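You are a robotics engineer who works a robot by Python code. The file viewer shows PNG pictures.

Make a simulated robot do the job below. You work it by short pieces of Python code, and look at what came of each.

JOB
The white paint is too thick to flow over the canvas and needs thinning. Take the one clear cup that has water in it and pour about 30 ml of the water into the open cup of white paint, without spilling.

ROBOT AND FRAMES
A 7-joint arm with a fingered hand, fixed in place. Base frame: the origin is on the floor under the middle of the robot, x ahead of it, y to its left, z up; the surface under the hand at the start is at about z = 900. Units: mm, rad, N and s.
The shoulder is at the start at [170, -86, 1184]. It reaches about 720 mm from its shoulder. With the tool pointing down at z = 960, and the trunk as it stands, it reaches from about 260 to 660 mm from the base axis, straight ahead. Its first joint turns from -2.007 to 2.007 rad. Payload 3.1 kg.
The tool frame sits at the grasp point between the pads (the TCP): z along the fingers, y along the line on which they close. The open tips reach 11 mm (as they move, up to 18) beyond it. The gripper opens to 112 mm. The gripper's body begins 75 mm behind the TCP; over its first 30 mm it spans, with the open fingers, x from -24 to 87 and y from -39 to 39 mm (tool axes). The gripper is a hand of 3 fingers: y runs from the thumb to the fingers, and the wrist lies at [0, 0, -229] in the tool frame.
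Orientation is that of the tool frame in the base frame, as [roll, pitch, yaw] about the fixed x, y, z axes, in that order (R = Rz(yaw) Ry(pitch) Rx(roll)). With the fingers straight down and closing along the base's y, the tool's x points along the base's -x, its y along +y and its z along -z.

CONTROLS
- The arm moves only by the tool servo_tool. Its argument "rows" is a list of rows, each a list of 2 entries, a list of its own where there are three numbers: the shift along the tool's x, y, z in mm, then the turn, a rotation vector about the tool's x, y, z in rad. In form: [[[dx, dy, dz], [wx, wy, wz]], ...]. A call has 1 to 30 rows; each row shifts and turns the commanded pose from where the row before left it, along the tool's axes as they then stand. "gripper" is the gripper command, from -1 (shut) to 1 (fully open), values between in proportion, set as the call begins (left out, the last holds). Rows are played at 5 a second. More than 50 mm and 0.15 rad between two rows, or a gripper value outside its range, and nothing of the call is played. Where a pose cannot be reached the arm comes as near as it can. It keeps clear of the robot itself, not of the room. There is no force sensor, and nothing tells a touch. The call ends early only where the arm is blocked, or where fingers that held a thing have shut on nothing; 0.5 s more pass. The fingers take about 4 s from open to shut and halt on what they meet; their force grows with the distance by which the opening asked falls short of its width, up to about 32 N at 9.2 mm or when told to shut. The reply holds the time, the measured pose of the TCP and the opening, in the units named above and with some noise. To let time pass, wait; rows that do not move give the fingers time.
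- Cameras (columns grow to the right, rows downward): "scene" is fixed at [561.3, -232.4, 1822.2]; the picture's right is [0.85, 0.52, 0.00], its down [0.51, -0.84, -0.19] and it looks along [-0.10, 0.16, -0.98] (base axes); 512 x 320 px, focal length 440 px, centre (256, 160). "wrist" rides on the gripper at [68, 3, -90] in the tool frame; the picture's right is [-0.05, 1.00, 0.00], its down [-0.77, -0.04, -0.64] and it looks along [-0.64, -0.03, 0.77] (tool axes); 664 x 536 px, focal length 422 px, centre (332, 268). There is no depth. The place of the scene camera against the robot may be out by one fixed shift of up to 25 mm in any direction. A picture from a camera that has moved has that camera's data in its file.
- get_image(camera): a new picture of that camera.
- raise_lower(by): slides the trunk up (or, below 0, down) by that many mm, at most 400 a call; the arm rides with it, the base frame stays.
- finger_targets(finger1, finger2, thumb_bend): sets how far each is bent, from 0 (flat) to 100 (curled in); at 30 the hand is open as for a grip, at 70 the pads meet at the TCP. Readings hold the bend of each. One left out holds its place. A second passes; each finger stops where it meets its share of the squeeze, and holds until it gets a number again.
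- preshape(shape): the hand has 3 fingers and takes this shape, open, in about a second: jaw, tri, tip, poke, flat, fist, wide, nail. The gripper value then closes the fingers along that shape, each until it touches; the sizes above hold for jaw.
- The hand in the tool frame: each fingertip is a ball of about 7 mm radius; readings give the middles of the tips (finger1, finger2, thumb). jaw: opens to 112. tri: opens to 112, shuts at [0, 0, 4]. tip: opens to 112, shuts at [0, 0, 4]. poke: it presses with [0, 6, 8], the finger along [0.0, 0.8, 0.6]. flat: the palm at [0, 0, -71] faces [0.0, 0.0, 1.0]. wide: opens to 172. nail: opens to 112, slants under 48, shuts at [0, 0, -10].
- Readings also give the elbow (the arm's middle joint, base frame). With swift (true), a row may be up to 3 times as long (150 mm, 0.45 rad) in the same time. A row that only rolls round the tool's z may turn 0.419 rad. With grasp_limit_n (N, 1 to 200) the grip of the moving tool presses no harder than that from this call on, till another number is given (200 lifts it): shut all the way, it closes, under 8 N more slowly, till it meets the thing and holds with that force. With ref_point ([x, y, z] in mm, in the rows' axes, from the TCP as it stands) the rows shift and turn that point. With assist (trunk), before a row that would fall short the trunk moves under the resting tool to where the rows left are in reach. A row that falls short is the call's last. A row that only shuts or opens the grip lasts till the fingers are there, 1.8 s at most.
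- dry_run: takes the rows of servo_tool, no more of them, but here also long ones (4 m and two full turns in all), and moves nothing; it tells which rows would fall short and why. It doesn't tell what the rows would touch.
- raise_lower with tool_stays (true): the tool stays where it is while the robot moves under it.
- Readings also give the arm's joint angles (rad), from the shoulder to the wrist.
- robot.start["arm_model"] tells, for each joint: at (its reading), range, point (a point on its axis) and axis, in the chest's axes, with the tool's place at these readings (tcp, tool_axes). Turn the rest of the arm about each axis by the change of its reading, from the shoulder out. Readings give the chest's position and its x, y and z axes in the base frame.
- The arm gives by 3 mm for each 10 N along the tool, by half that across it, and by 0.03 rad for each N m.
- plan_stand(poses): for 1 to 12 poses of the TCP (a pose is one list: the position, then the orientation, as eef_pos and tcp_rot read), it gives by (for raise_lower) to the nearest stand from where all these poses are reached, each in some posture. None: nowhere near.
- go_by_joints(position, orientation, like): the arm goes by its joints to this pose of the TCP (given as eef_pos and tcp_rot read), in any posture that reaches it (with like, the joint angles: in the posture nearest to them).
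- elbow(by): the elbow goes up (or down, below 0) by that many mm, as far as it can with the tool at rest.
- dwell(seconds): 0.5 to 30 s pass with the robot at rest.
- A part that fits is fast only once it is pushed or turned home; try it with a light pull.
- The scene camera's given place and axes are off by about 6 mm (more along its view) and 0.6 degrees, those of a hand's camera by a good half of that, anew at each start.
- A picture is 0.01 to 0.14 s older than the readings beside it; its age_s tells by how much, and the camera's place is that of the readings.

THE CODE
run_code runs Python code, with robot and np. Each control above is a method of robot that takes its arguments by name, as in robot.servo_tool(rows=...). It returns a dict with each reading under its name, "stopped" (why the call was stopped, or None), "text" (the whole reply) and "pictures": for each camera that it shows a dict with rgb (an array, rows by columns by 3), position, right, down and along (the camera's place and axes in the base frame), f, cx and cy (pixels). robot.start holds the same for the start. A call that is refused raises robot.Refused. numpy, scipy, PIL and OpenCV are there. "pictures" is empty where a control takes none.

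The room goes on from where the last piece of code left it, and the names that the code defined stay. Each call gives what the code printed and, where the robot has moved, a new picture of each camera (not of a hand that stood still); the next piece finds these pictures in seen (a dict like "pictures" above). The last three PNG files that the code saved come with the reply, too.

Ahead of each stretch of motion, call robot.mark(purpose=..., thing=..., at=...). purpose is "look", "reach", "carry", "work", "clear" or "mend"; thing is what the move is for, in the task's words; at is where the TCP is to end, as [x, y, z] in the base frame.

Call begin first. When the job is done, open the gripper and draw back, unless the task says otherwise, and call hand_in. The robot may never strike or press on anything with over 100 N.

Request:
begin()

```text
The code runs in /workdir/runs/start0.
time: 0.0
eef_pos: [404.7, -119.9, 1269.1]
tcp_rot: [-3.14, 0.001, -3.142]
finger_gap: 112.0
shape: jaw
bend: [30.0, 30.0, 30.0]
fingertips: [[9.4, 62.6, 5.5], [-10.1, 61.9, 3.8], [-0.9, -63.7, 4.0]]
joint angles: [0.665, -0.524, -0.089, 1.576, 0.0, 1.655, -1.714]
elbow: [182.4, -89.5, 1440.8]
trunk travel left (down, up): [-781.0, 209.0]
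chest position: [-0.0, 1.3, 1207.2]
chest axes: [[1.0, -0.0002, -0.0001], [0.0002, 1.0, -0.0012], [0.0001, 0.0012, 1.0]]
at 0 s; pictures: scene, wrist
```

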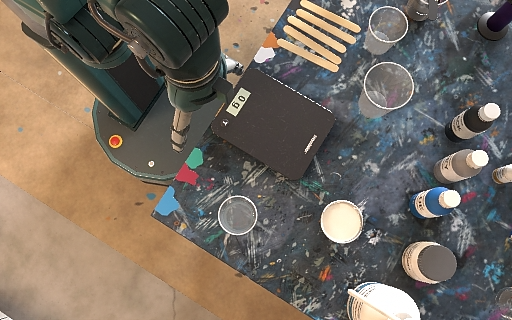

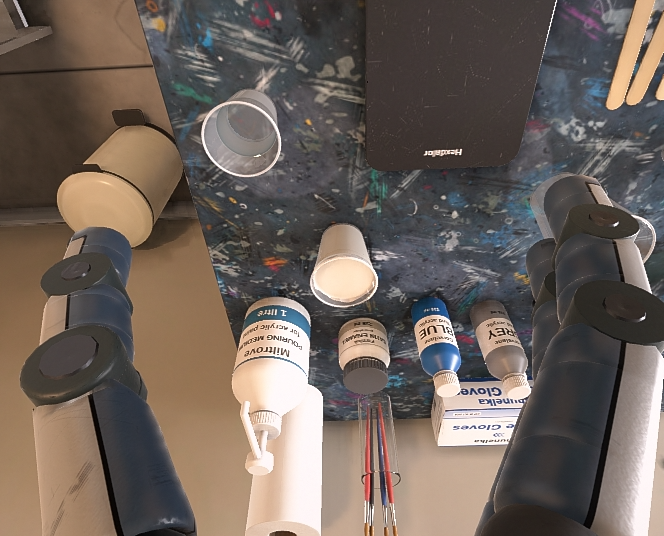

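```python
from PIL import Image
import json
s=robot.start
print(s.keys())
print(s['arm_model'])
for k,p in s['pictures'].items():
    print(k,{a:(b if a!='rgb' else b.shape) for a,b in p.items()})
def up(p,name,box=None,k=3):
    im=Image.fromarray(np.asarray(p['rgb']).astype(np.uint8))
    if box: im=im.crop(box)
    im=im.resize((int(im.width*k),int(im.height*k)),Image.BICUBIC); im.save(name)
S0=s['pictures']['scene'];W0=s['pictures']['wrist']
up(S0,'s.png',None,3)
up(W0,'w.png',(180,60,420,330),4)
```

```text
dict_keys(['stopped', 'text', 'time', 'eef_pos', 'tcp_rot', 'finger_gap', 'shape', 'bend', 'fingertips', 'joint angles', 'elbow', 'trunk travel left (down, up)', 'chest position', 'chest axes', 'pictures', 'arm_model'])
{'at': [0.66567, -0.52273, -0.08866, 1.57586, 0.00017, 1.6544, -1.71356], 'range': [[-1.95477, 1.95477], [-2.35619, 2.35619], [-0.31416, 2.70526], [0.03491, 2.56563], [-2.86234, 2.86234], [-2.00713, 2.00713], [-3.00197, 3.00197]], 'point': [[59.9, -1.4, -103.1], [170.0, -87.9, -23.2], [170.0, -88.0, -3.2], [182.3, -90.0, 234.4], [251.3, -100.0, 273.7], [403.7, -121.9, 286.6], [403.7, -121.8, 216.6]], 'axis': [[0.0001, 0.0012, -1.0], [0.0001, 0.0012, -1.0], [0.1423, 0.9898, 0.0012], [0.1423, 0.9898, 0.0012], [0.9864, -0.1419, 0.0834], [0.1423, 0.9898, 0.0014], [0.0001, 0.0014, -1.0]], 'slides': [False, False, False, False, False, False, False], 'tcp': [403.7, -121.6, 57.9], 'tool_axes': [[-1.0, 0.0, -0.0001], [0.0, 1.0, 0.0014], [0.0001, 0.0014, -1.0]]}
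scene {'position': array([ 561.3, -232.4, 1822.2]), 'right': array([0.8515, 0.5243, 0.    ]), 'down': array([ 0.5147, -0.8359, -0.1907]), 'along': array([-0.1   ,  0.1623, -0.9817]), 'f': 439.6, 'cx': 256.0, 'cy': 160.0, 'age_s': 0.086, 'rgb': (320, 512, 3)}
wrist {'position': array([ 334.8, -114.1, 1357.5]), 'right': array([ 4.680e-02,  9.989e-01, -1.000e-04]), 'down': array([ 0.7706, -0.0361,  0.6363]), 'along': array([ 0.6355, -0.0298, -0.7715]), 'f': 422.5, 'cx': 332.0, 'cy': 268.0, 'age_s': 0.017, 'rgb': (536, 664, 3)}
at 0 s; pictures: s.png, w.png
```

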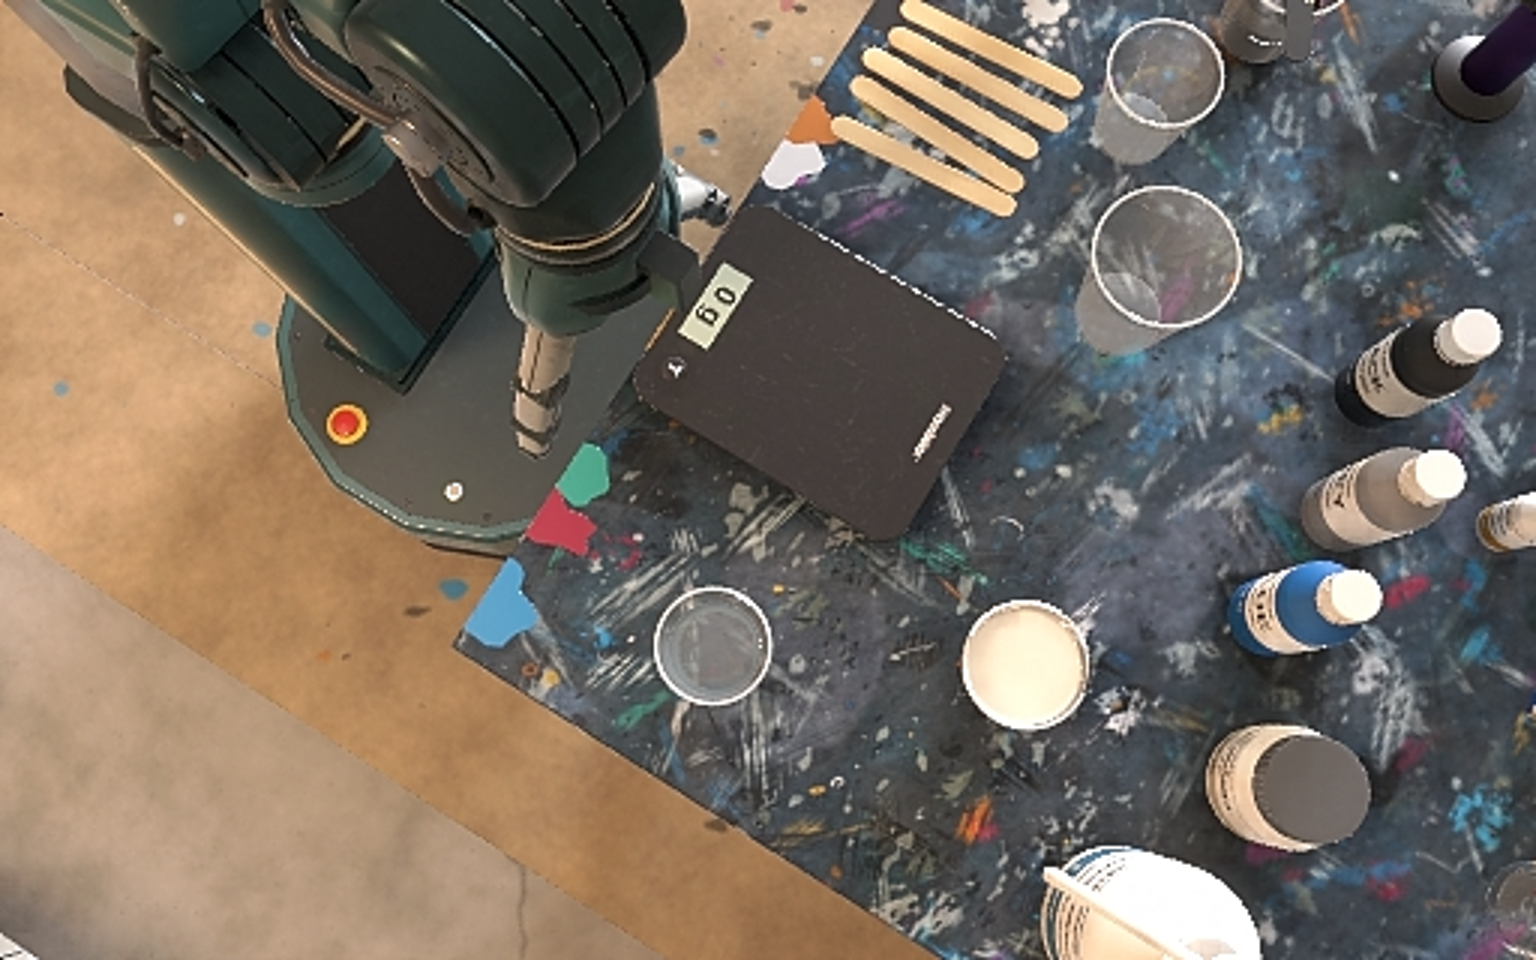

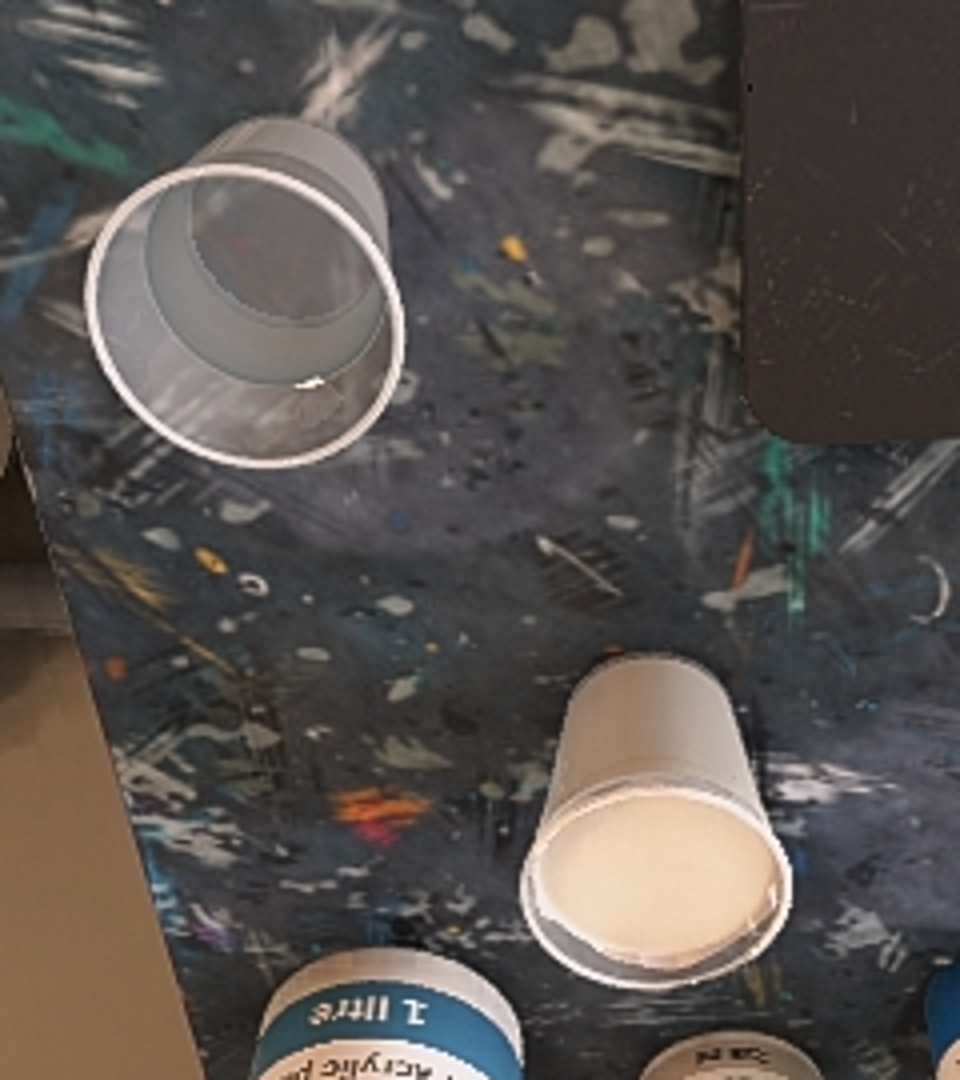

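```python
def grab(cam,n=6):
    ps=[]
    for i in range(n):
        r=robot.get_image(camera=cam); ps.append(r['pictures'][cam])
    p=dict(ps[-1]); p['rgb']=np.mean([np.asarray(q['rgb'],float) for q in ps],0)
    for k in ['position','right','down','along']:
        p[k]=np.mean([q[k] for q in ps],0)
    print(cam, np.std([q['position'] for q in ps],0), r.get('time'))
    return p
S1=grab('scene');W1=grab('wrist')
print(W1['position'],W1['along'],W1['right'])
up(W1,'w1.png',(190,80,300,190),9)
up(W1,'w2.png',(290,210,400,320),9)
a=Image.fromarray(S1['rgb'].astype(np.uint8))
im=Image.new('RGB',(1200,1200))
for i,b in enumerate([(208,185,268,245),(312,192,372,252),(355,58,420,123),(357,0,417,60)]):
    im.paste(a.crop(b).resize((600,600),Image.BICUBIC),((i%2)*600,(i//2)*600))
im.save('s.png')
```

```text
scene [1.13686838e-13 0.00000000e+00 0.00000000e+00] None
wrist [0.00000000e+00 1.42108547e-14 0.00000000e+00] None
[ 334.8 -114.1 1357.5] [ 0.6355 -0.0298 -0.7715] [ 4.680e-02  9.989e-01 -1.000e-04]
at 0 s; pictures: w1.png, w2.png, s.png
```

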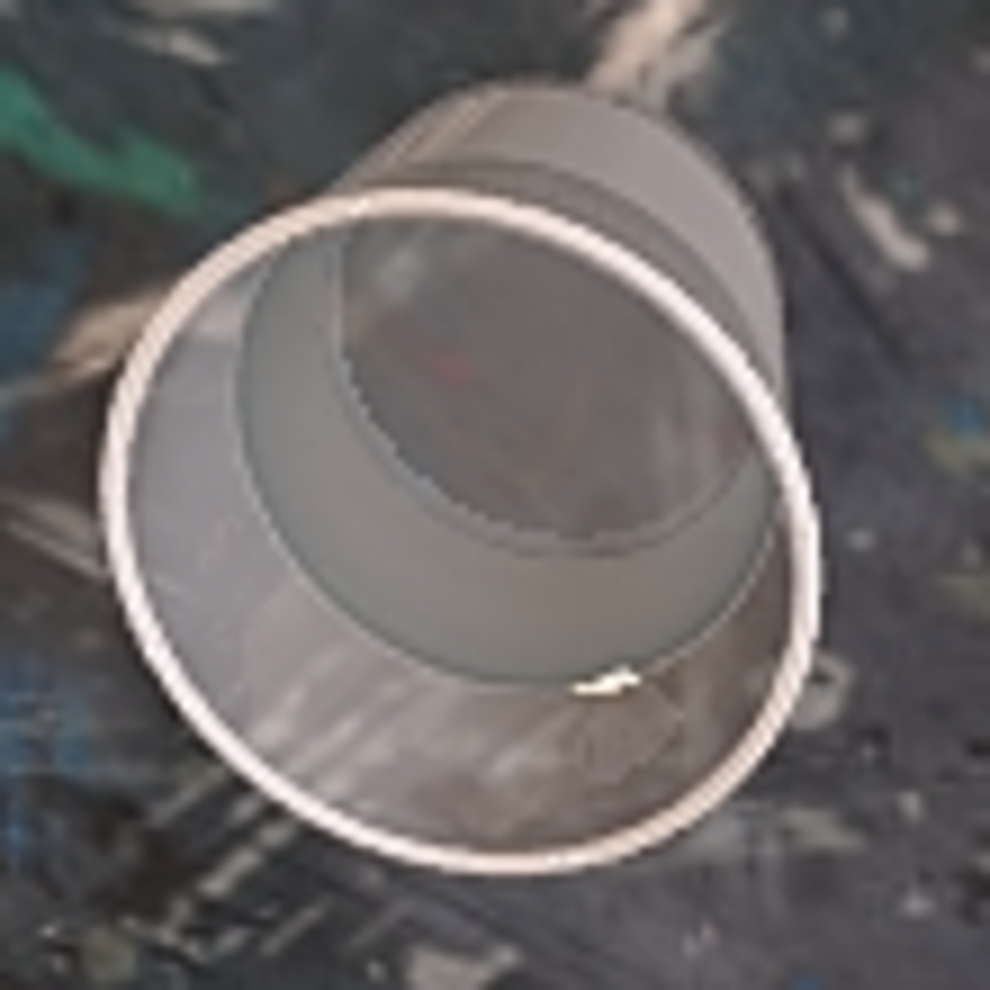

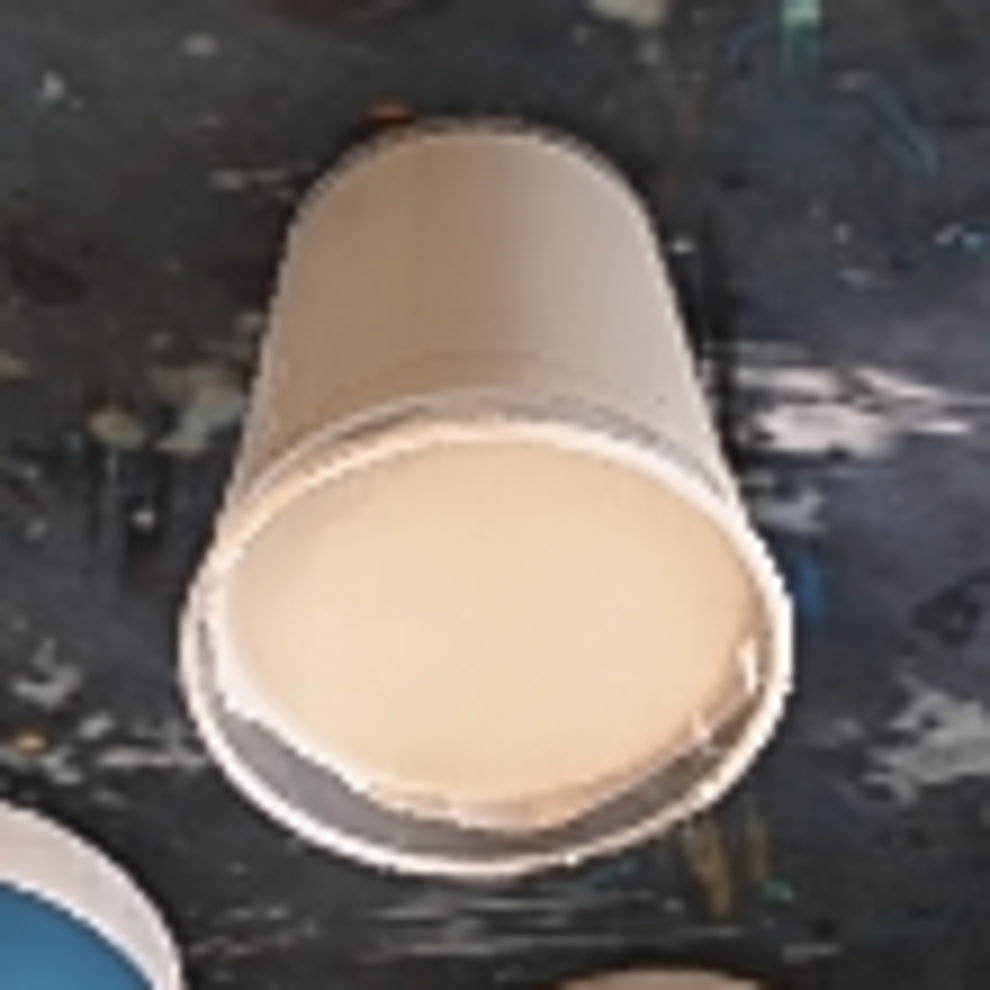

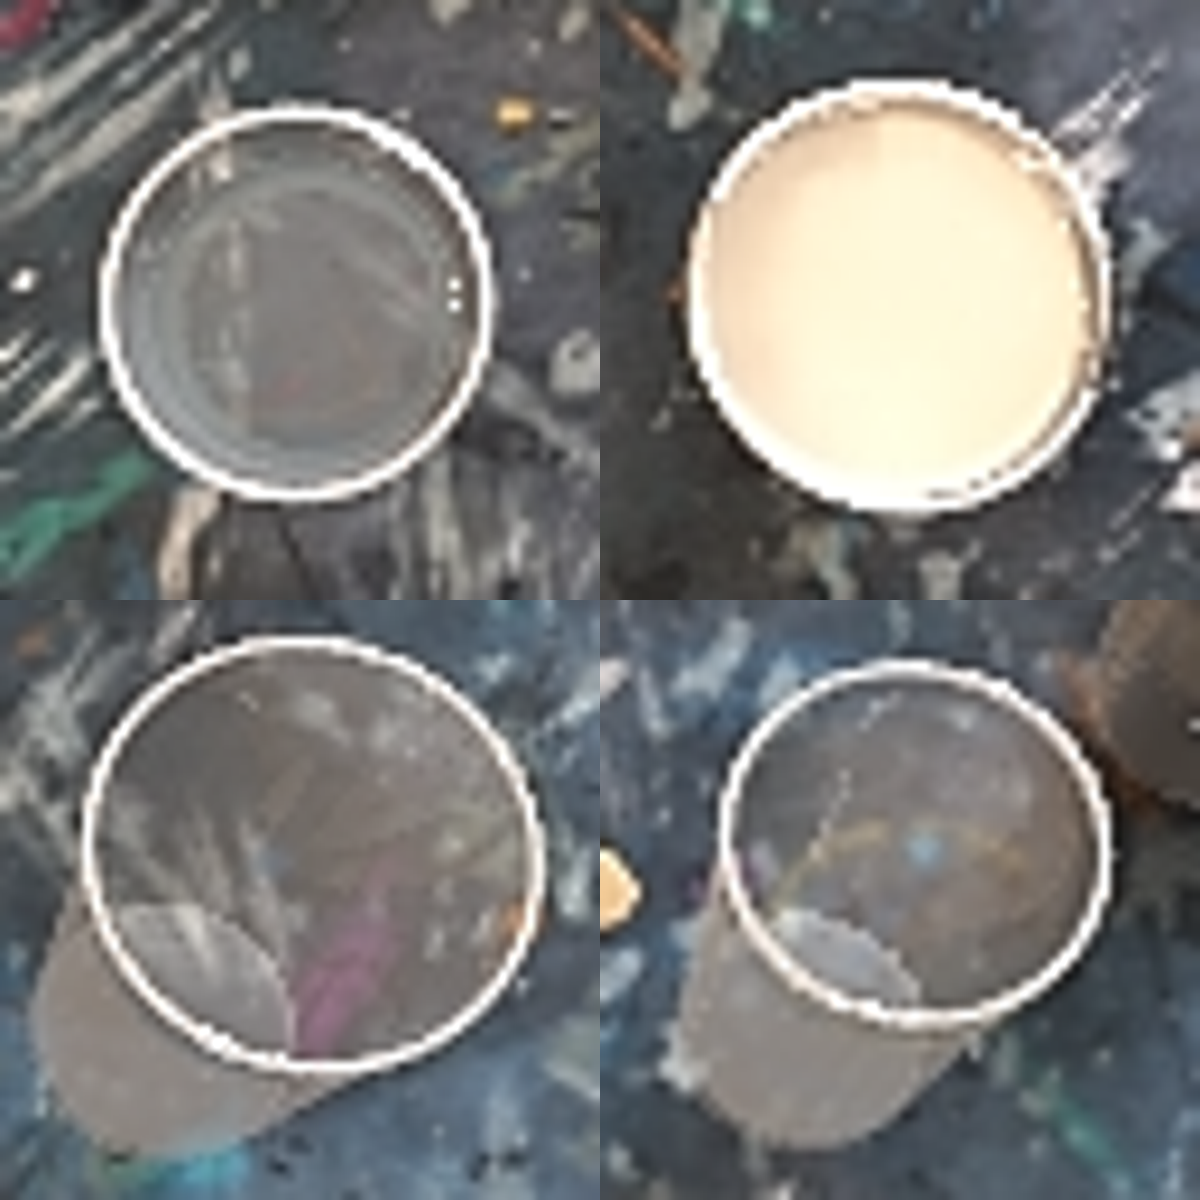

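```python
from scipy.optimize import least_squares
from scipy.spatial.transform import Rotation as Rot
from scipy.ndimage import map_coordinates
from PIL import ImageDraw
# pixel coords are continuous (pixel i spans i..i+1)
def ray(p,uv):
    uv=np.atleast_2d(np.array(uv,float))
    return p['along']+np.outer((uv[:,0]-p['cx'])/p['f'],p['right'])+np.outer((uv[:,1]-p['cy'])/p['f'],p['down'])
def onz(p,uv,z):
    d=ray(p,uv); return p['position']+d*((z-p['position'][2])/d[:,2])[:,None]
def proj(p,X):
    d=np.atleast_2d(X)-p['position']; a=d@p['along']
    return np.c_[p['cx']+p['f']*(d@p['right'])/a,p['cy']+p['f']*(d@p['down'])/a]
def cfit(P):
    A=np.c_[2*P[:,0],2*P[:,1],np.ones(len(P))]; c=np.linalg.lstsq(A,(P[:,:2]**2).sum(1),rcond=None)[0]
    r=np.sqrt(c[2]+c[0]**2+c[1]**2); return np.array([c[0],c[1],r,np.std(np.hypot(P[:,0]-c[0],P[:,1]-c[1]))])
np.set_printoptions(precision=2,suppress=True,linewidth=150)
T=lambda pts,o,k:np.array(pts)/k+np.array(o)
rimw=T([(410,200),(560,232),(690,315),(775,440),(808,580),(770,725),(670,825),(520,864),(360,830),(220,722),(135,590),(113,480),(150,345),(260,240)],(190,80),9)
watw=T([(238,385),(255,490),(320,595),(430,668),(540,690),(680,655),(755,570),(500,163),(600,190),(690,258),(265,270)],(190,80),9)
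basw=T([(540,83),(620,100),(700,155),(760,240),(470,92),(335,330),(380,445),(470,525),(580,555),(690,525),(755,450)],(190,80),9)
for z in [900,902]: print('base',z,cfit(onz(W1,basw,z)))
for z in [935,940,945,950]: print('wat',z,cfit(onz(W1,watw,z)))
for z in [980,985,990,995]: print('rim',z,cfit(onz(W1,rimw,z)))
rims=T([(298,108),(430,165),(487,300),(430,440),(295,495),(160,438),(107,305),(163,167)],(208,185),10)
for z in [980,990]: print('rim s',z,cfit(onz(S1,rims,z)))
rimp=T([(490,425),(640,460),(745,540),(783,650),(735,770),(620,845),(480,868),(330,835),(225,745),(190,650),(230,545),(340,460)],(290,210),9)
basp=T([(470,118),(560,135),(625,185),(655,245),(380,137),(315,188),(290,240)],(290,210),9)
print('pbase',cfit(onz(W1,basp,900)))
for z in [990,995,1000,1005]: print('prim',z,cfit(onz(W1,rimp,z)))
rimps=T([(300,85),(445,150),(505,300),(445,447),(300,505),(155,440),(95,295),(155,148)],(312,192),10)
for z in [990,1000]: print('prim s',z,cfit(onz(S1,rimps,z)))
# table features
fw=[(180+513/4,60+249/4),(180+253/4,60+585/4),(180+210/4,60+560/4),(180+378/4,60+806/4)]
fs=[(208+51.4,185+11.3),(838/3,782/3),(817/3,791/3),(973/3,820/3)]
print(onz(W1,fw,900));print(onz(S1,fs,900))
print('scale',onz(S1,np.array([(630,380),(760,200),(1015,345),(890,550)])/3,920))
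print('table',onz(S1,np.array([(455,648),(940,958),(870,0)])/3,900))
print('bottles',onz(W1,[(278,297),(363,318),(428,297),(487,299)],900))
```

```text
base 900 [ 494.95 -208.41   27.83    0.53]
base 902 [ 494.25 -208.     27.71    0.53]
wat 935 [ 495.   -208.74   30.54    0.22]
wat 940 [ 493.11 -207.62   30.18    0.22]
wat 945 [ 491.21 -206.5    29.81    0.21]
wat 950 [ 489.31 -205.38   29.45    0.21]
rim 980 [ 489.41 -205.24   35.28    0.34]
rim 985 [ 487.36 -204.03   34.81    0.34]
rim 990 [ 485.32 -202.83   34.35    0.33]
rim 995 [ 483.27 -201.62   33.88    0.33]
rim s 980 [ 501.85 -202.47   36.4     0.21]
rim s 990 [ 502.56 -202.83   35.97    0.21]
pbase [ 664.56 -115.86   27.38    0.12]
prim 990 [ 661.09 -115.16   37.98    0.31]
prim 995 [ 656.65 -115.14   37.46    0.31]
prim 1000 [ 652.21 -115.13   36.95    0.31]
prim 1005 [ 647.77 -115.11   36.43    0.3 ]
prim s 990 [ 675.65 -110.06   38.72    0.41]
prim s 1000 [ 674.27 -111.53   38.26    0.4 ]
[[ 504.24 -148.03  900.  ]
 [ 606.31 -238.12  900.  ]
 [ 596.8  -249.81  900.  ]
 [ 696.26 -210.83  900.  ]]
[[ 514.23 -142.41  900.  ]
 [ 618.02 -233.56  900.  ]
 [ 608.92 -246.18  900.  ]
 [ 708.96 -207.09  900.  ]]
scale [[348.51 -73.07 920.  ]
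 [355.74  90.24 920.  ]
 [567.67  92.09 920.  ]
 [566.84 -81.01 920.  ]]
table [[ 344.48 -295.3   900.  ]
 [ 734.72 -295.84  900.  ]
 [ 337.42  280.2   900.  ]]
bottles [[ 763.76 -214.64  900.  ]
 [ 814.59  -88.33  900.  ]
 [ 774.18    8.28  900.  ]
 [ 782.43   96.72  900.  ]]
at 0 s; pictures: none, as the robot has not moved
```

```python
am=s['arm_model']
q0=np.array(am['at']);rng=np.array(am['range']);PT=np.array(am['point']);AX=np.array(am['axis'])
CH=np.array(s['chest position']);CA=np.array(s['chest axes']).T
def fk(q,dz=0,allp=False):
    R=np.eye(3);t=np.zeros(3);pts=[]
    for i in range(7):
        pts.append(R@PT[i]+t)
        Ri=Rot.from_rotvec(AX[i]/np.linalg.norm(AX[i])*(q[i]-q0[i])).as_matrix()
        t=R@(PT[i]-Ri@PT[i])+t; R=R@Ri
    p=CH+[0,0,dz]+CA@(R@np.array(am['tcp'])+t); Rt=CA@R@np.array(am['tool_axes']).T
    if allp: return p,Rt,np.array([CH+[0,0,dz]+CA@x for x in pts])
    return p,Rt
def Rtool(yaw,pit):
    y,p=np.radians(yaw),np.radians(pit)
    h=np.array([np.cos(y),np.sin(y),0]);u=np.array([0,0,1.])
    z=h*np.cos(p)-u*np.sin(p); x=h*np.sin(p)+u*np.cos(p)
    return np.c_[x,np.cross(z,x),z]
rpy=lambda R:Rot.from_matrix(R).as_euler('xyz')
def ik(p,R,qs,dz=0,w=1.0):
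    def f(q):
        a,B=fk(q,dz); return np.r_[a-p,200*Rot.from_matrix(B@R.T).as_rotvec(),w*(q-qs)]
    r=least_squares(f,np.clip(qs,rng[:,0]+1e-3,rng[:,1]-1e-3),bounds=(rng[:,0],rng[:,1]))
    return r.x,np.linalg.norm(r.fun[:6])
print(fk(np.array(s['joint angles'])))
rs=np.random.RandomState(0)
for dz in [0,-150,-300]:
  for yaw,pit in [(0,30),(-30,30),(25,30),(-15,40)]:
    sols=[]
    for k in range(10):
        q,e=ik(np.array([495,-208,945.]),Rtool(yaw,pit),rs.uniform(rng[:,0],rng[:,1])*0.7 if k else q0,dz,0.3)
        if e<1: sols.append((np.min(np.minimum(q-rng[:,0],rng[:,1]-q)),q))
    sols.sort(key=lambda a:-a[0])
    print(dz,yaw,pit,len(sols),[(round(a,2),b) for a,b in sols[:2]])
```

```text
(array([ 403.62, -119.8 , 1265.25]), array([[-1., -0., -0.],
       [-0.,  1.,  0.],
       [ 0.,  0., -1.]]))
0 0 30 7 [(np.float64(0.55), array([-0.28,  1.46,  1.08,  2.01,  1.94,  1.03, -1.52])), (np.float64(0.49), array([-0.71,  1.87,  1.16,  1.69,  1.81,  0.95, -1.24]))]
0 -30 30 10 [(np.float64(0.46), array([ 1.49, -1.61,  1.07,  2.08,  0.64, -1.05,  1.58])), (np.float64(0.44), array([ 1.41, -1.53,  1.07,  2.13,  0.63, -1.09,  1.61]))]
0 25 30 8 [(np.float64(0.9), array([-0.17,  1.38,  1.18,  1.63, -1.83, -1.1 ,  1.94])), (np.float64(0.86), array([-0.28,  1.5 ,  1.21,  1.53,  1.28,  1.12, -1.13]))]
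0 -15 40 8 [(np.float64(0.63), array([-0.69,  1.7 ,  0.98,  1.94,  2.24,  0.72, -1.35])), (np.float64(0.57), array([-0.78,  1.78,  1.  ,  1.87,  2.2 ,  0.69, -1.29]))]
-150 0 30 7 [(np.float64(0.33), array([-0.24,  1.42,  0.46,  2.24,  1.68,  0.93, -1.06])), (np.float64(0.31), array([-0.92,  2.04,  0.72,  1.71, -1.63, -0.9 ,  2.42]))]
-150 -30 30 8 [(np.float64(0.35), array([ 1.58, -1.7 ,  0.47,  2.21,  0.91, -0.72,  1.16])), (np.float64(0.33), array([-1.17,  2.02,  0.61,  1.94, -0.61, -0.51,  1.95]))]
-150 25 30 5 [(np.float64(0.56), array([-0.59,  1.8 ,  0.86,  1.42,  1.12,  1.29, -0.67])), (np.float64(0.42), array([-0.74,  1.94,  0.95,  1.24,  1.1 ,  1.32, -0.58]))]
-150 -15 40 9 [(np.float64(0.41), array([-0.53,  1.55,  0.38,  2.16,  1.75,  0.56, -0.75])), (np.float64(0.32), array([-1.08,  2.04,  0.61,  1.73,  1.47,  0.52, -0.38]))]
-300 0 30 8 [(np.float64(0.53), array([-0.53,  1.7 ,  0.21,  1.81,  1.2 ,  1.03, -0.24])), (np.float64(0.5), array([-0.47,  1.65,  0.18,  1.85,  1.21,  1.03, -0.25]))]
-300 -30 30 7 [(np.float64(0.43), array([-1.06,  1.93,  0.22,  1.8 ,  1.24,  0.31,  0.17])), (np.float64(0.31), array([ 1.44, -1.56, -0.01,  2.08,  1.77, -0.56,  0.13]))]
-300 25 30 7 [(np.float64(0.54), array([-0.29,  1.51,  0.43,  1.49,  1.05,  1.47, -0.34])), (np.float64(0.5), array([ 0.16,  1.  ,  0.18,  1.85,  1.08,  1.37, -0.41]))]
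-300 -15 40 7 [(np.float64(0.27), array([ 1.44, -1.34, -0.04,  1.97, -0.36,  0.37,  2.02])), (np.float64(0.01), array([ 0.9 , -0.61, -0.3 ,  2.23,  0.06,  0.35,  1.5 ]))]
at 0 s; pictures: none, as the robot has not moved
```

```python
def hv(yaw): return np.array([np.cos(np.radians(yaw)),np.sin(np.radians(yaw)),0])
U=np.array([0,0,1.])
for yaw,pit,qs in [(30,20,[0.3,0.85,1.2,1.7,1.3,1.2,-1.1]),(30,20,[0.7,0.3,1.2,1.7,1.3,1.2,-1.1]),(40,20,[0.6,0.3,1.2,1.7,1.3,1.2,-1.1])]:
    print('---',yaw,pit)
    R=Rtool(yaw,pit);h=hv(yaw)
    g=np.array([495,-208,938.])-9*R[:,2]
    pre=g-85*h+45*U
    q,e=ik(pre,R,np.array(qs),0,0.3);print('pre',pre,q,round(e,2));qpre=q
    for t in np.linspace(0,1,6):
        a,B,P=fk(q0+(q-q0)*t,0,True);print('   ',a,B[:,2],P[3],P[5])
    q,e=ik(g,R,q,0,0.3);print('g',q,round(e,2))
    lip0=np.array([495,-208,967.])+37*h; lt=R.T@(lip0-g)
    for th,back,hz in [(0,70,30),(15,55,33),(30,32,33),(40,18,31),(50,13,27),(60,13,24)]:
        Rt=Rtool(yaw,pit+th);L=np.array([665,-116,986.])-back*h+hz*U
        q,e=ik(L-Rt@lt,Rt,q,0,0.3);print(th,L-Rt@lt,q,round(e,2))
r=robot.dry_run(rows=[[[0,0,50],[0,0,0]]]);print(r)
```

```text
--- 30 20
pre [ 414.06 -254.73  986.08] [ 0.41  1.03  1.11  1.81  1.11  1.31 -1.36] 0.0
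    [ 403.68 -120.31 1265.21] [ 0.  0. -1.] [ 182.31  -88.46 1441.69] [ 403.7  -120.34 1493.91]
    [ 423.51 -132.27 1201.07] [-0.11  0.29 -0.95] [ 237.3  -107.85 1431.92] [ 448.28 -197.72 1418.81]
    [ 436.37 -151.69 1144.15] [-0.03  0.57 -0.82] [ 273.39 -149.33 1409.1 ] [ 443.92 -282.34 1331.72]
    [ 442.74 -180.36 1092.67] [ 0.21  0.74 -0.64] [ 282.12 -201.26 1374.53] [ 394.25 -349.14 1239.18]
    [ 437.38 -217.59 1041.64] [ 0.54  0.7  -0.46] [ 261.69 -249.38 1330.19] [ 314.7  -378.71 1147.91]
    [ 414.06 -254.73  986.08] [ 0.81  0.47 -0.34] [ 217.32 -280.32 1278.62] [ 227.95 -362.21 1064.28]
g [ 0.26  0.95  1.28  1.71  1.35  1.25 -1.41] 0.0
0 [ 565.01 -173.73  990.08] [ 0.1   0.88  1.12  1.74  1.54  1.22 -1.27] 0.0
15 [ 573.53 -168.81 1005.73] [ 0.05  0.82  0.88  1.81  1.42  0.96 -1.02] 0.0
30 [ 591.97 -158.16 1019.28] [ 0.04  0.67  0.74  1.75  1.12  0.74 -0.56] 0.0
40 [ 604.82 -150.74 1026.36] [ 0.03  0.56  0.72  1.62  0.76  0.7  -0.11] 0.0
50 [ 611.24 -147.04 1031.16] [0.01 0.48 0.76 1.44 0.42 0.8  0.28] 0.0
60 [ 614.62 -145.09 1036.41] [0.01 0.4  0.84 1.22 0.17 0.99 0.56] 0.0
--- 30 20
pre [ 414.06 -254.73  986.08] [ 0.8   0.51  1.07  2.01  1.29  1.24 -1.5 ] 0.0
    [ 403.68 -120.31 1265.21] [ 0.  0. -1.] [ 182.31  -88.46 1441.69] [ 403.7  -120.34 1493.91]
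    [ 415.93 -125.04 1197.26] [-0.12  0.32 -0.94] [ 229.55 -113.95 1432.53] [ 442.36 -198.03 1412.38]
    [ 426.49 -137.89 1141.84] [-0.03  0.62 -0.78] [ 261.3  -159.28 1411.24] [ 434.4  -280.14 1320.74]
    [ 436.34 -165.42 1093.94] [ 0.22  0.78 -0.58] [ 270.27 -215.43 1378.95] [ 384.96 -344.1  1227.12]
    [ 436.03 -208.58 1044.37] [ 0.55  0.72 -0.42] [ 254.01 -271.09 1337.38] [ 309.26 -373.54 1139.36]
    [ 414.06 -254.73  986.08] [ 0.81  0.47 -0.34] [ 215.35 -315.02 1288.72] [ 227.95 -362.21 1064.28]
g [ 0.62  0.46  1.25  1.88  1.53  1.22 -1.56] 0.0
0 [ 565.01 -173.73  990.08] [ 0.45  0.4   1.07  1.91  1.71  1.19 -1.4 ] 0.0
15 [ 573.53 -168.81 1005.73] [ 0.4   0.35  0.83  1.97  1.61  0.9  -1.14] 0.0
30 [ 591.97 -158.16 1019.28] [ 0.35  0.24  0.69  1.87  1.25  0.65 -0.61] 0.0
40 [ 604.82 -150.74 1026.36] [ 0.29  0.21  0.68  1.71  0.81  0.63 -0.09] 0.0
50 [ 611.24 -147.04 1031.16] [0.22 0.21 0.72 1.51 0.42 0.75 0.34] 0.0
60 [ 614.62 -145.09 1036.41] [0.17 0.18 0.8  1.28 0.16 0.95 0.61] 0.0
--- 40 20
pre [ 423.41 -268.07  986.08] [ 0.82  0.42  1.13  1.74  1.12  1.33 -1.31] 0.0
    [ 403.68 -120.31 1265.21] [ 0.  0. -1.] [ 182.31  -88.46 1441.69] [ 403.7  -120.34 1493.91]
    [ 420.94 -131.83 1202.94] [-0.11  0.28 -0.95] [ 232.23 -114.68 1431.65] [ 446.72 -196.16 1420.89]
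    [ 433.3  -151.6  1146.94] [-0.07  0.56 -0.82] [ 266.65 -160.62 1408.13] [ 448.48 -280.55 1335.21]
    [ 441.38 -181.91 1095.38] [ 0.14  0.75 -0.65] [ 278.31 -217.3  1372.53] [ 410.03 -353.78 1242.97]
    [ 440.4  -222.96 1043.42] [ 0.43  0.77 -0.47] [ 264.72 -273.41 1326.95] [ 341.33 -399.04 1150.58]
    [ 423.41 -268.07  986.08] [ 0.72  0.6  -0.34] [ 228.73 -317.73 1274.1 ] [ 258.79 -406.24 1064.28]
g [ 0.66  0.39  1.29  1.68  1.34  1.26 -1.4 ] 0.0
0 [ 576.55 -190.21  990.08] [ 0.54  0.3   1.16  1.59  1.47  1.23 -1.16] 0.0
15 [ 584.09 -183.89 1005.73] [ 0.48  0.27  0.93  1.69  1.33  0.99 -0.94] 0.0
30 [ 600.4  -170.21 1019.28] [ 0.4   0.21  0.8   1.63  1.03  0.81 -0.52] 0.0
40 [ 611.77 -160.66 1026.36] [ 0.33  0.18  0.77  1.52  0.72  0.79 -0.14] 0.0
50 [ 617.45 -155.9  1031.16] [0.27 0.17 0.8  1.36 0.42 0.88 0.19] 0.0
60 [ 620.43 -153.4  1036.41] [0.22 0.14 0.87 1.15 0.18 1.04 0.43] 0.0
{'stopped': None, 'text': 'every row is in reach\nfingertips at the last pose, as now bent (base frame): [[394.0, -58.0, 1212.0], [414.0, -58.0, 1212.0], [404.0, -183.0, 1213.0]]', 'every row is in reach': '', 'fingertips at the last pose, as now bent (base frame)': [[394.0, -58.0, 1212.0], [414.0, -58.0, 1212.0], [404.0, -183.0, 1213.0]], 'pictures': {}}
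at 0 s; pictures: scene, wrist
```

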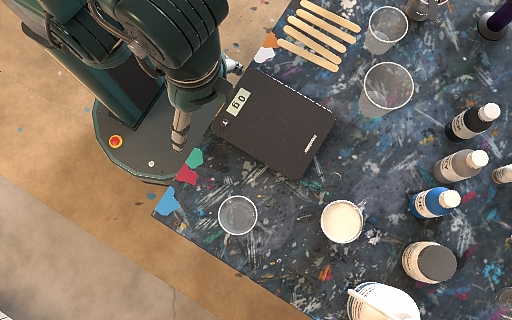

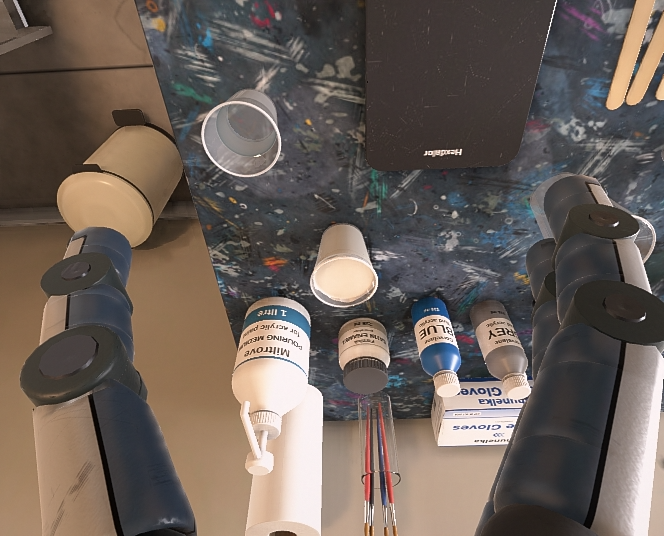

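```python
YAW,PIT=35,20
Rg=Rtool(YAW,PIT);h=hv(YAW)
g=np.array([495,-208,938.])-9*Rg[:,2]
pre=g-75*h+45*U
qpre,e=ik(pre,Rg,np.array([0.62,0.6,1.13,1.8,1.15,1.3,-1.35]),0,0.3);print(pre,qpre,e)
robot.mark(purpose='reach',thing='clear cup with water',at=g.tolist())
r=robot.go_by_joints(position=pre.tolist(),orientation=rpy(Rg).tolist(),like=qpre.tolist());print(r['text'])
```

```text
[ 426.64 -255.87  986.08] [ 0.66  0.65  1.1   1.83  1.16  1.3  -1.37] 5.850869639173361e-05
time: 2.6
eef_pos: [427.2, -254.7, 987.8]
tcp_rot: [3.138, -1.221, 0.613]
finger_gap: 112.0
shape: jaw
bend: [30.0, 30.0, 30.0]
fingertips: [[9.4, 62.6, 5.5], [-10.1, 61.9, 3.8], [0.8, -63.5, 4.3]]
joint angles: [0.681, 0.618, 1.11, 1.841, 1.176, 1.29, -1.384]
elbow: [229.9, -304.6, 1278.0]
trunk travel left (down, up): [-781.0, 209.0]
chest position: [-0.4, 0.3, 1207.0]
chest axes: [[1.0, 0.0, 0.0], [0.0, 1.0, -0.0005], [0.0, 0.0005, 1.0]]
at 3 s; pictures: scene, wrist
```

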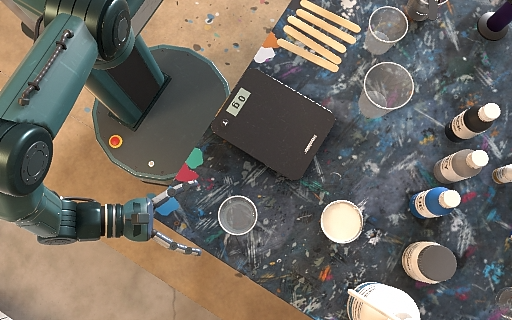

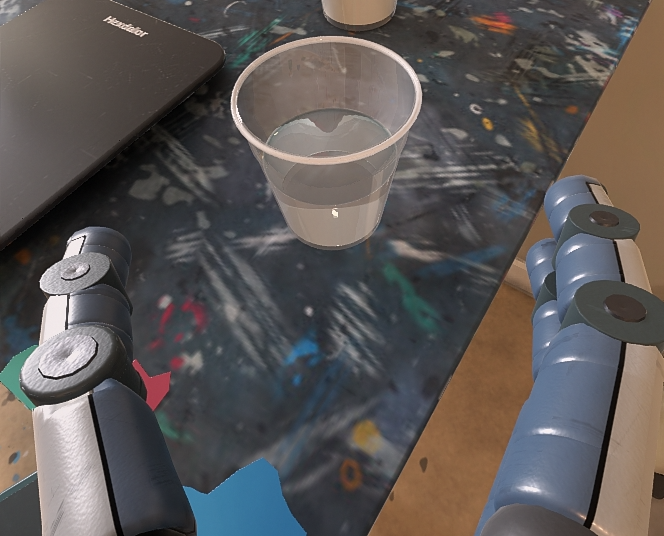

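```python
r2=r
W2=grab('wrist');S2=grab('scene')
print({k:W2[k] for k in ['position','right','down','along']})
up(W2,'w1.png',(215,0,440,260),5)
import cv2
def ortho(p,z,box=(340,700,-310,-60),k=2):
    xs=np.arange(box[0],box[1],1/k);ys=np.arange(box[2],box[3],1/k)
    X,Y=np.meshgrid(xs,ys);uv=proj(p,np.c_[X.ravel(),Y.ravel(),np.full(X.size,z)])-0.5
    return cv2.remap(p['rgb'].astype(np.float32),uv[:,0].reshape(X.shape).astype(np.float32),uv[:,1].reshape(X.shape).astype(np.float32),cv2.INTER_LINEAR)
Image.fromarray(np.vstack([ortho(W1,900),ortho(W2,900)]).astype(np.uint8)).save('o.png')
```

```text
wrist [0. 0. 0.] None
scene [0. 0. 0.] None
{'position': array([ 378.6, -292.1, 1081. ]), 'right': array([ 0.56, -0.83, -0.04]), 'down': array([-0.73, -0.46, -0.51]), 'along': array([ 0.4 ,  0.31, -0.86])}
at 3 s; pictures: w1.png, o.png
```

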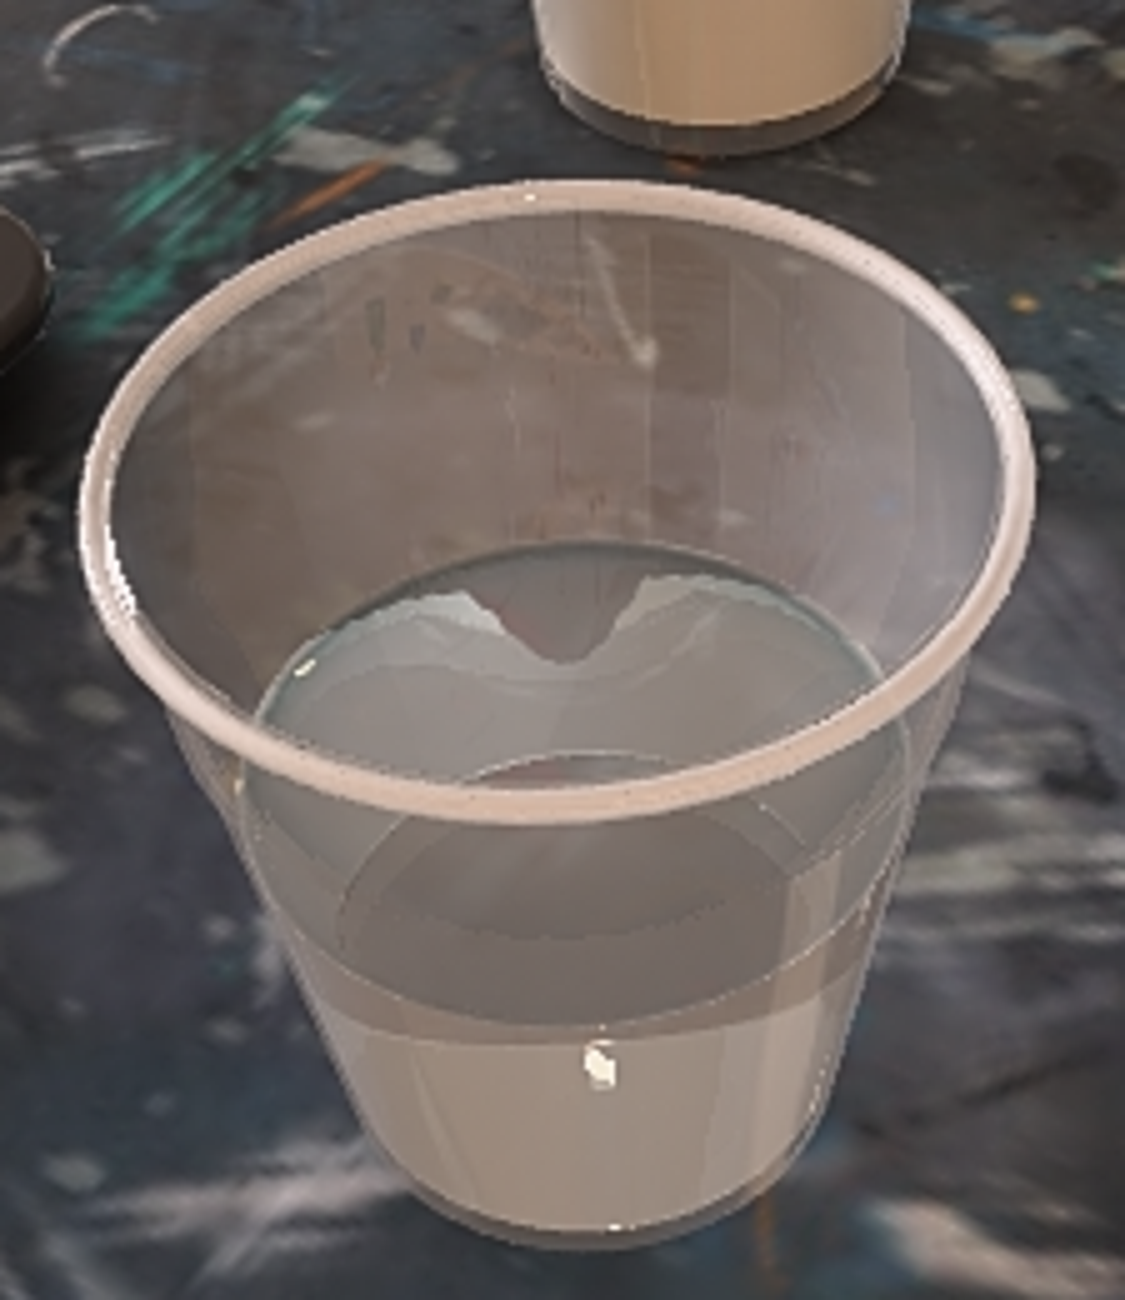

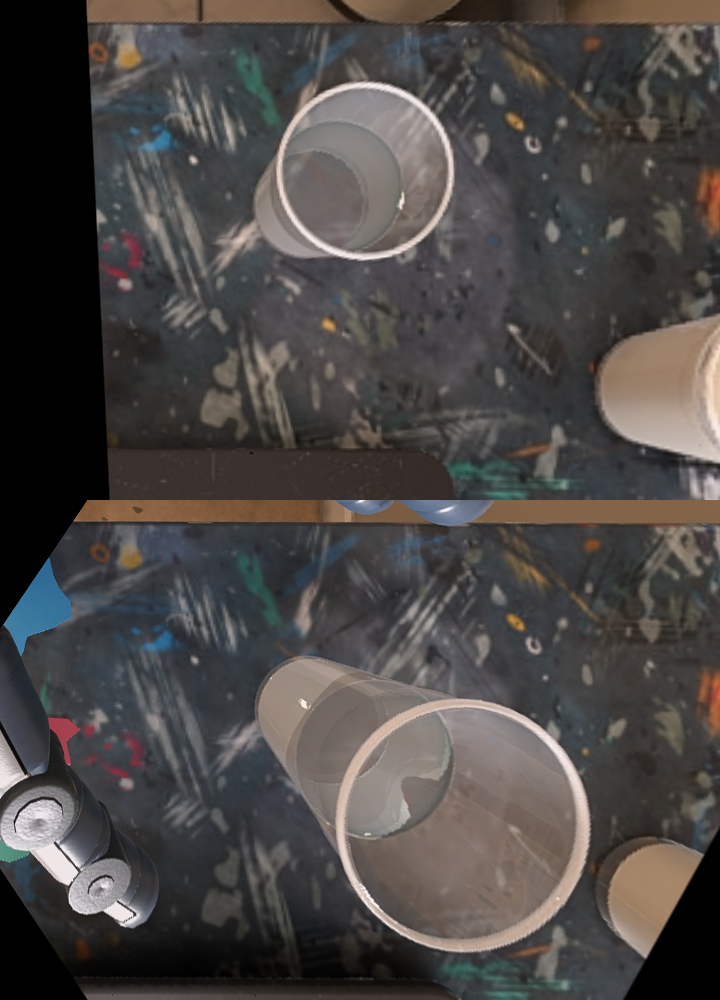

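```python
o=(215,0)
rim2=T([(570,195),(700,203),(820,240),(930,305),(1000,400),(1018,490),(985,600),(900,692),(760,770),(560,808),(400,795),(260,745),(150,660),(97,550),(110,440),(190,335),(300,262),(430,213)],o,5)
wat2=T([(580,540),(700,553),(800,598),(870,657),(910,750),(885,880),(800,962),(700,1008),(570,1027),(450,1010),(350,962),(275,890),(240,790),(262,705),(330,625),(450,560)],o,5)
bas2=T([(590,1250),(700,1232),(780,1180),(825,1110),(480,1232),(410,1190)],o,5)
wb2=T([(590,1231),(700,1210),(780,1155),(480,1213),(410,1170)],o,5)
for z in [900]: print('base',cfit(onz(W2,bas2,z)))
for z in [902,903,904]: print('wb',z,cfit(onz(W2,wb2,z)))
for z in [926,928,930,932,934]: print('wat',z,cfit(onz(W2,wat2,z)),cfit(onz(W1,watw,z)))
for z in [966,968,970,972,974]: print('rim',z,cfit(onz(W2,rim2,z)),cfit(onz(W1,rimw,z)))
pb2=T([(720,157),(620,140),(560,100),(820,140),(880,100)],o,5)
print(cfit(onz(W2,pb2,900)))
# table feature matches between the orthos
A=cv2.cvtColor(ortho(W1,900,(340,760,-310,-60)).astype(np.float32),cv2.COLOR_RGB2GRAY);B=cv2.GaussianBlur(cv2.cvtColor(ortho(W2,900,(340,760,-310,-60)).astype(np.float32),cv2.COLOR_RGB2GRAY),(0,0),0.6)
M=[]
for (u,v) in [(130,60),(195,100),(160,150),(260,70),(185,210),(200,300),(240,255),(220,390),(280,390),(525,135),(590,55),(510,60),(650,130),(610,190),(670,230),(680,60),(700,200),(740,140),(600,270)]:
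    t=A[v-20:v+20,u-20:u+20];m=cv2.matchTemplate(B[v-32:v+32,u-32:u+32],t,cv2.TM_CCOEFF_NORMED)
    j,i=np.unravel_index(m.argmax(),m.shape)
    if 0<i<24 and 0<j<24 and m.max()>0.7:
        di=0.5*(m[j,i-1]-m[j,i+1])/(m[j,i-1]-2*m[j,i]+m[j,i+1]);dj=0.5*(m[j-1,i]-m[j+1,i])/(m[j-1,i]-2*m[j,i]+m[j+1,i])
        X=np.array([340+u/2,-310+v/2,900]);d=np.array([(i+di-12)/2,(j+dj-12)/2,0]);M.append((proj(W1,X)[0],proj(W2,X+d)[0]));print(X,d,m.max())
```

```text
base [ 493.3  -206.33   26.17    0.15]
wb 902 [ 493.83 -205.81   25.75    0.08]
wb 903 [ 493.18 -206.29   25.61    0.08]
wb 904 [ 492.54 -206.77   25.46    0.08]
wat 926 [ 506.19 -196.75   33.93    0.35] [ 498.41 -210.75   31.19    0.22]
wat 928 [ 504.54 -197.98   33.49    0.34] [ 497.66 -210.3    31.04    0.22]
wat 930 [ 502.89 -199.21   33.06    0.34] [ 496.9  -209.86   30.9     0.22]
wat 932 [ 501.25 -200.44   32.62    0.33] [ 496.14 -209.41   30.75    0.22]
wat 934 [ 499.6  -201.67   32.18    0.33] [ 495.38 -208.96   30.61    0.22]
rim 966 [ 500.59 -200.69   38.49    0.21] [ 495.15 -208.62   36.59    0.35]
rim 968 [ 498.47 -202.28   37.82    0.2 ] [ 494.33 -208.14   36.4     0.35]
rim 970 [ 496.35 -203.87   37.15    0.2 ] [ 493.51 -207.66   36.21    0.35]
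rim 972 [ 494.22 -205.46   36.48    0.2 ] [ 492.69 -207.17   36.03    0.35]
rim 974 [ 492.1  -207.05   35.82    0.19] [ 491.87 -206.69   35.84    0.35]
[ 664.26 -115.63   27.05    0.15]
[ 405. -280.  900.] [0.96 0.3  0.  ] 0.99521327
[ 437.5 -260.   900. ] [ 0.68 -0.11  0.  ] 0.9795752
[ 420. -235.  900.] [0.79 0.12 0.  ] 0.9903475
[ 470. -275.  900.] [0.61 0.34 0.  ] 0.9935729
[ 432.5 -205.   900. ] [ 0.69 -0.23  0.  ] 0.9904456
[ 440. -160.  900.] [ 0.56 -0.21  0.  ] 0.98497355
[ 460.  -182.5  900. ] [ 0.53 -0.02  0.  ] 0.9982093
[ 450. -115.  900.] [ 0.5  -0.28  0.  ] 0.9895785
[ 480. -115.  900.] [ 0.46 -0.11  0.  ] 0.992526
[ 602.5 -242.5  900. ] [0.38 0.52 0.  ] 0.98937833
[ 635.  -282.5  900. ] [0.37 0.68 0.  ] 0.98975915
[ 595. -280.  900.] [0.24 0.46 0.  ] 0.9867025
[ 665. -245.  900.] [0.35 0.6  0.  ] 0.99119586
[ 645. -215.  900.] [0.46 0.48 0.  ] 0.990255
[ 675. -195.  900.] [0.46 0.52 0.  ] 0.9946477
[ 680. -280.  900.] [0.49 0.77 0.  ] 0.98704255
[ 690. -210.  900.] [0.45 0.61 0.  ] 0.9929792
[ 710. -240.  900.] [0.31 0.66 0.  ] 0.9729703
[ 640. -175.  900.] [ 1.36 -0.26  0.  ] 0.72285336
at 3 s; pictures: none, as the robot has not moved
```

```python
CW=np.array([493.3,-206.3,900.]);CP=np.array([664.3,-115.7,900.])
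def pose(r): return np.array(r['eef_pos'],float),Rot.from_euler('xyz',r['tcp_rot']).as_matrix()
def mkrows(p,R,poses):
    rows=[]
    for a,B in poses:
        rows.append([(R.T@(a-p)).tolist(),Rot.from_matrix(R.T@B).as_rotvec().tolist()]);p,R=a,B
    return rows
ss=lambda t:t*t*(3-2*t)
p,R=pose(r2)
g=CW+42*U-10*Rg[:,2]
c1=g-35*h+6*U
ps=[]
for t in np.linspace(0,1,9)[1:]:
    u=ss(t);ps.append(((1-u)**2*p+2*u*(1-u)*c1+u*u*g,Rg))
rows=mkrows(p,R,ps)
print(robot.dry_run(rows=rows)['text'])
robot.mark(purpose='reach',thing='clear cup with water',at=g.tolist())
r3=robot.servo_tool(rows=rows,gripper=0.75);print(g,r3['text'])
```

```text
every row is in reach
fingertips at the last pose, as now bent (base frame): [[527.0, -259.0, 951.0], [522.0, -263.0, 933.0], [451.0, -158.0, 942.0]]
[ 485.6  -211.69  945.42] time: 5.2
eef_pos: [485.2, -212.5, 943.7]
tcp_rot: [3.136, -1.221, 0.618]
finger_gap: 97.0
shape: jaw
bend: [35.0, 35.0, 36.0]
fingertips: [[9.6, 56.3, 3.5], [-9.8, 56.0, 4.0], [-0.2, -55.8, 3.4]]
joint angles: [0.541, 0.578, 1.276, 1.751, 1.372, 1.241, -1.452]
elbow: [283.9, -282.5, 1241.3]
joints allow a turn about the tool's z of: [4.363, -2.443]
trunk travel left (down, up): [-781.0, 209.0]
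chest position: [-0.0, 0.5, 1207.0]
chest axes: [[1.0, 0.0, -0.0003], [0.0, 1.0, -0.0007], [0.0003, 0.0007, 1.0]]
at 5 s; pictures: scene, wrist
```

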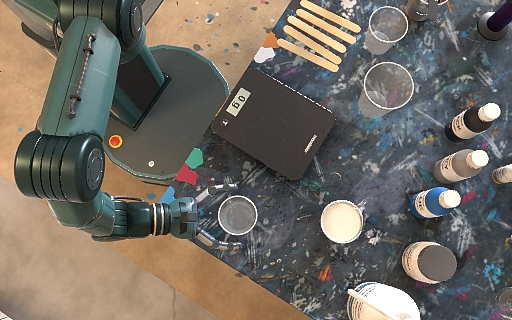

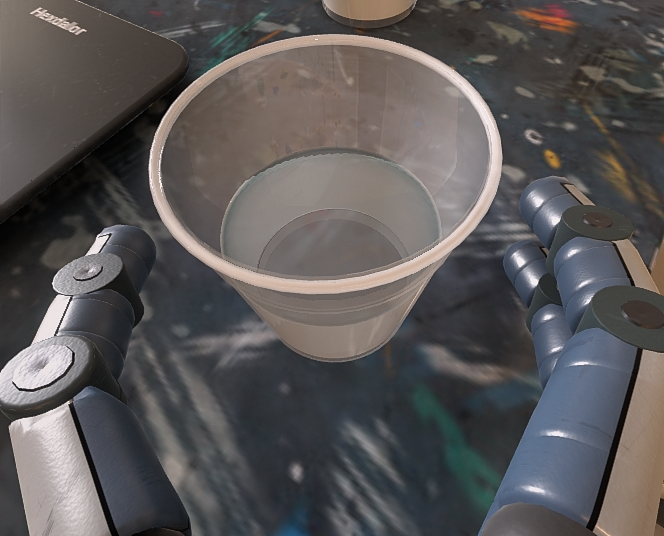

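```python
W3=grab('wrist')
def circ(c,r,ax=U,n=120):
    ax=ax/np.linalg.norm(ax);e1=h-ax*(h@ax);e1/=np.linalg.norm(e1);e2=np.cross(ax,e1)
    a=np.linspace(0,2*np.pi,n,endpoint=False);return c+r*(np.outer(np.cos(a),e1)+np.outer(np.sin(a),e2))
def overlay(p,sets,name,box,k,gain=1):
    im=Image.fromarray(np.clip(np.asarray(p['rgb'])*gain,0,255).astype(np.uint8)).crop(box);im=im.resize((im.width*k,im.height*k),Image.BICUBIC);d=ImageDraw.Draw(im)
    for X,col in sets:
        for u,v in (proj(p,X)-box[:2])*k: d.ellipse([u-1.3,v-1.3,u+1.3,v+1.3],fill=col)
    im.save(name)
p,R=pose(r3)
tips=p+np.array(r3['fingertips'])@R.T
print(tips,(tips-CW)@h,(tips-CW)@R[:,1])
overlay(W3,[(circ(CW+73*U,36.1,n=60),'red'),(circ(CW+41.5*U,30.5,n=60),'yellow'),(circ(CW,26.2,n=60),'lime'),(tips,'red')],'w1.png',(90,20,590,380),3)
```

```text
wrist [0. 0. 0.] None
[[ 522.95 -254.76  951.63]
 [ 517.74 -258.1   933.23]
 [ 455.67 -165.06  942.24]] [-3.51 -9.69 -7.17] [ 56.8  56.5 -55.3]
at 5 s; pictures: w1.png
```

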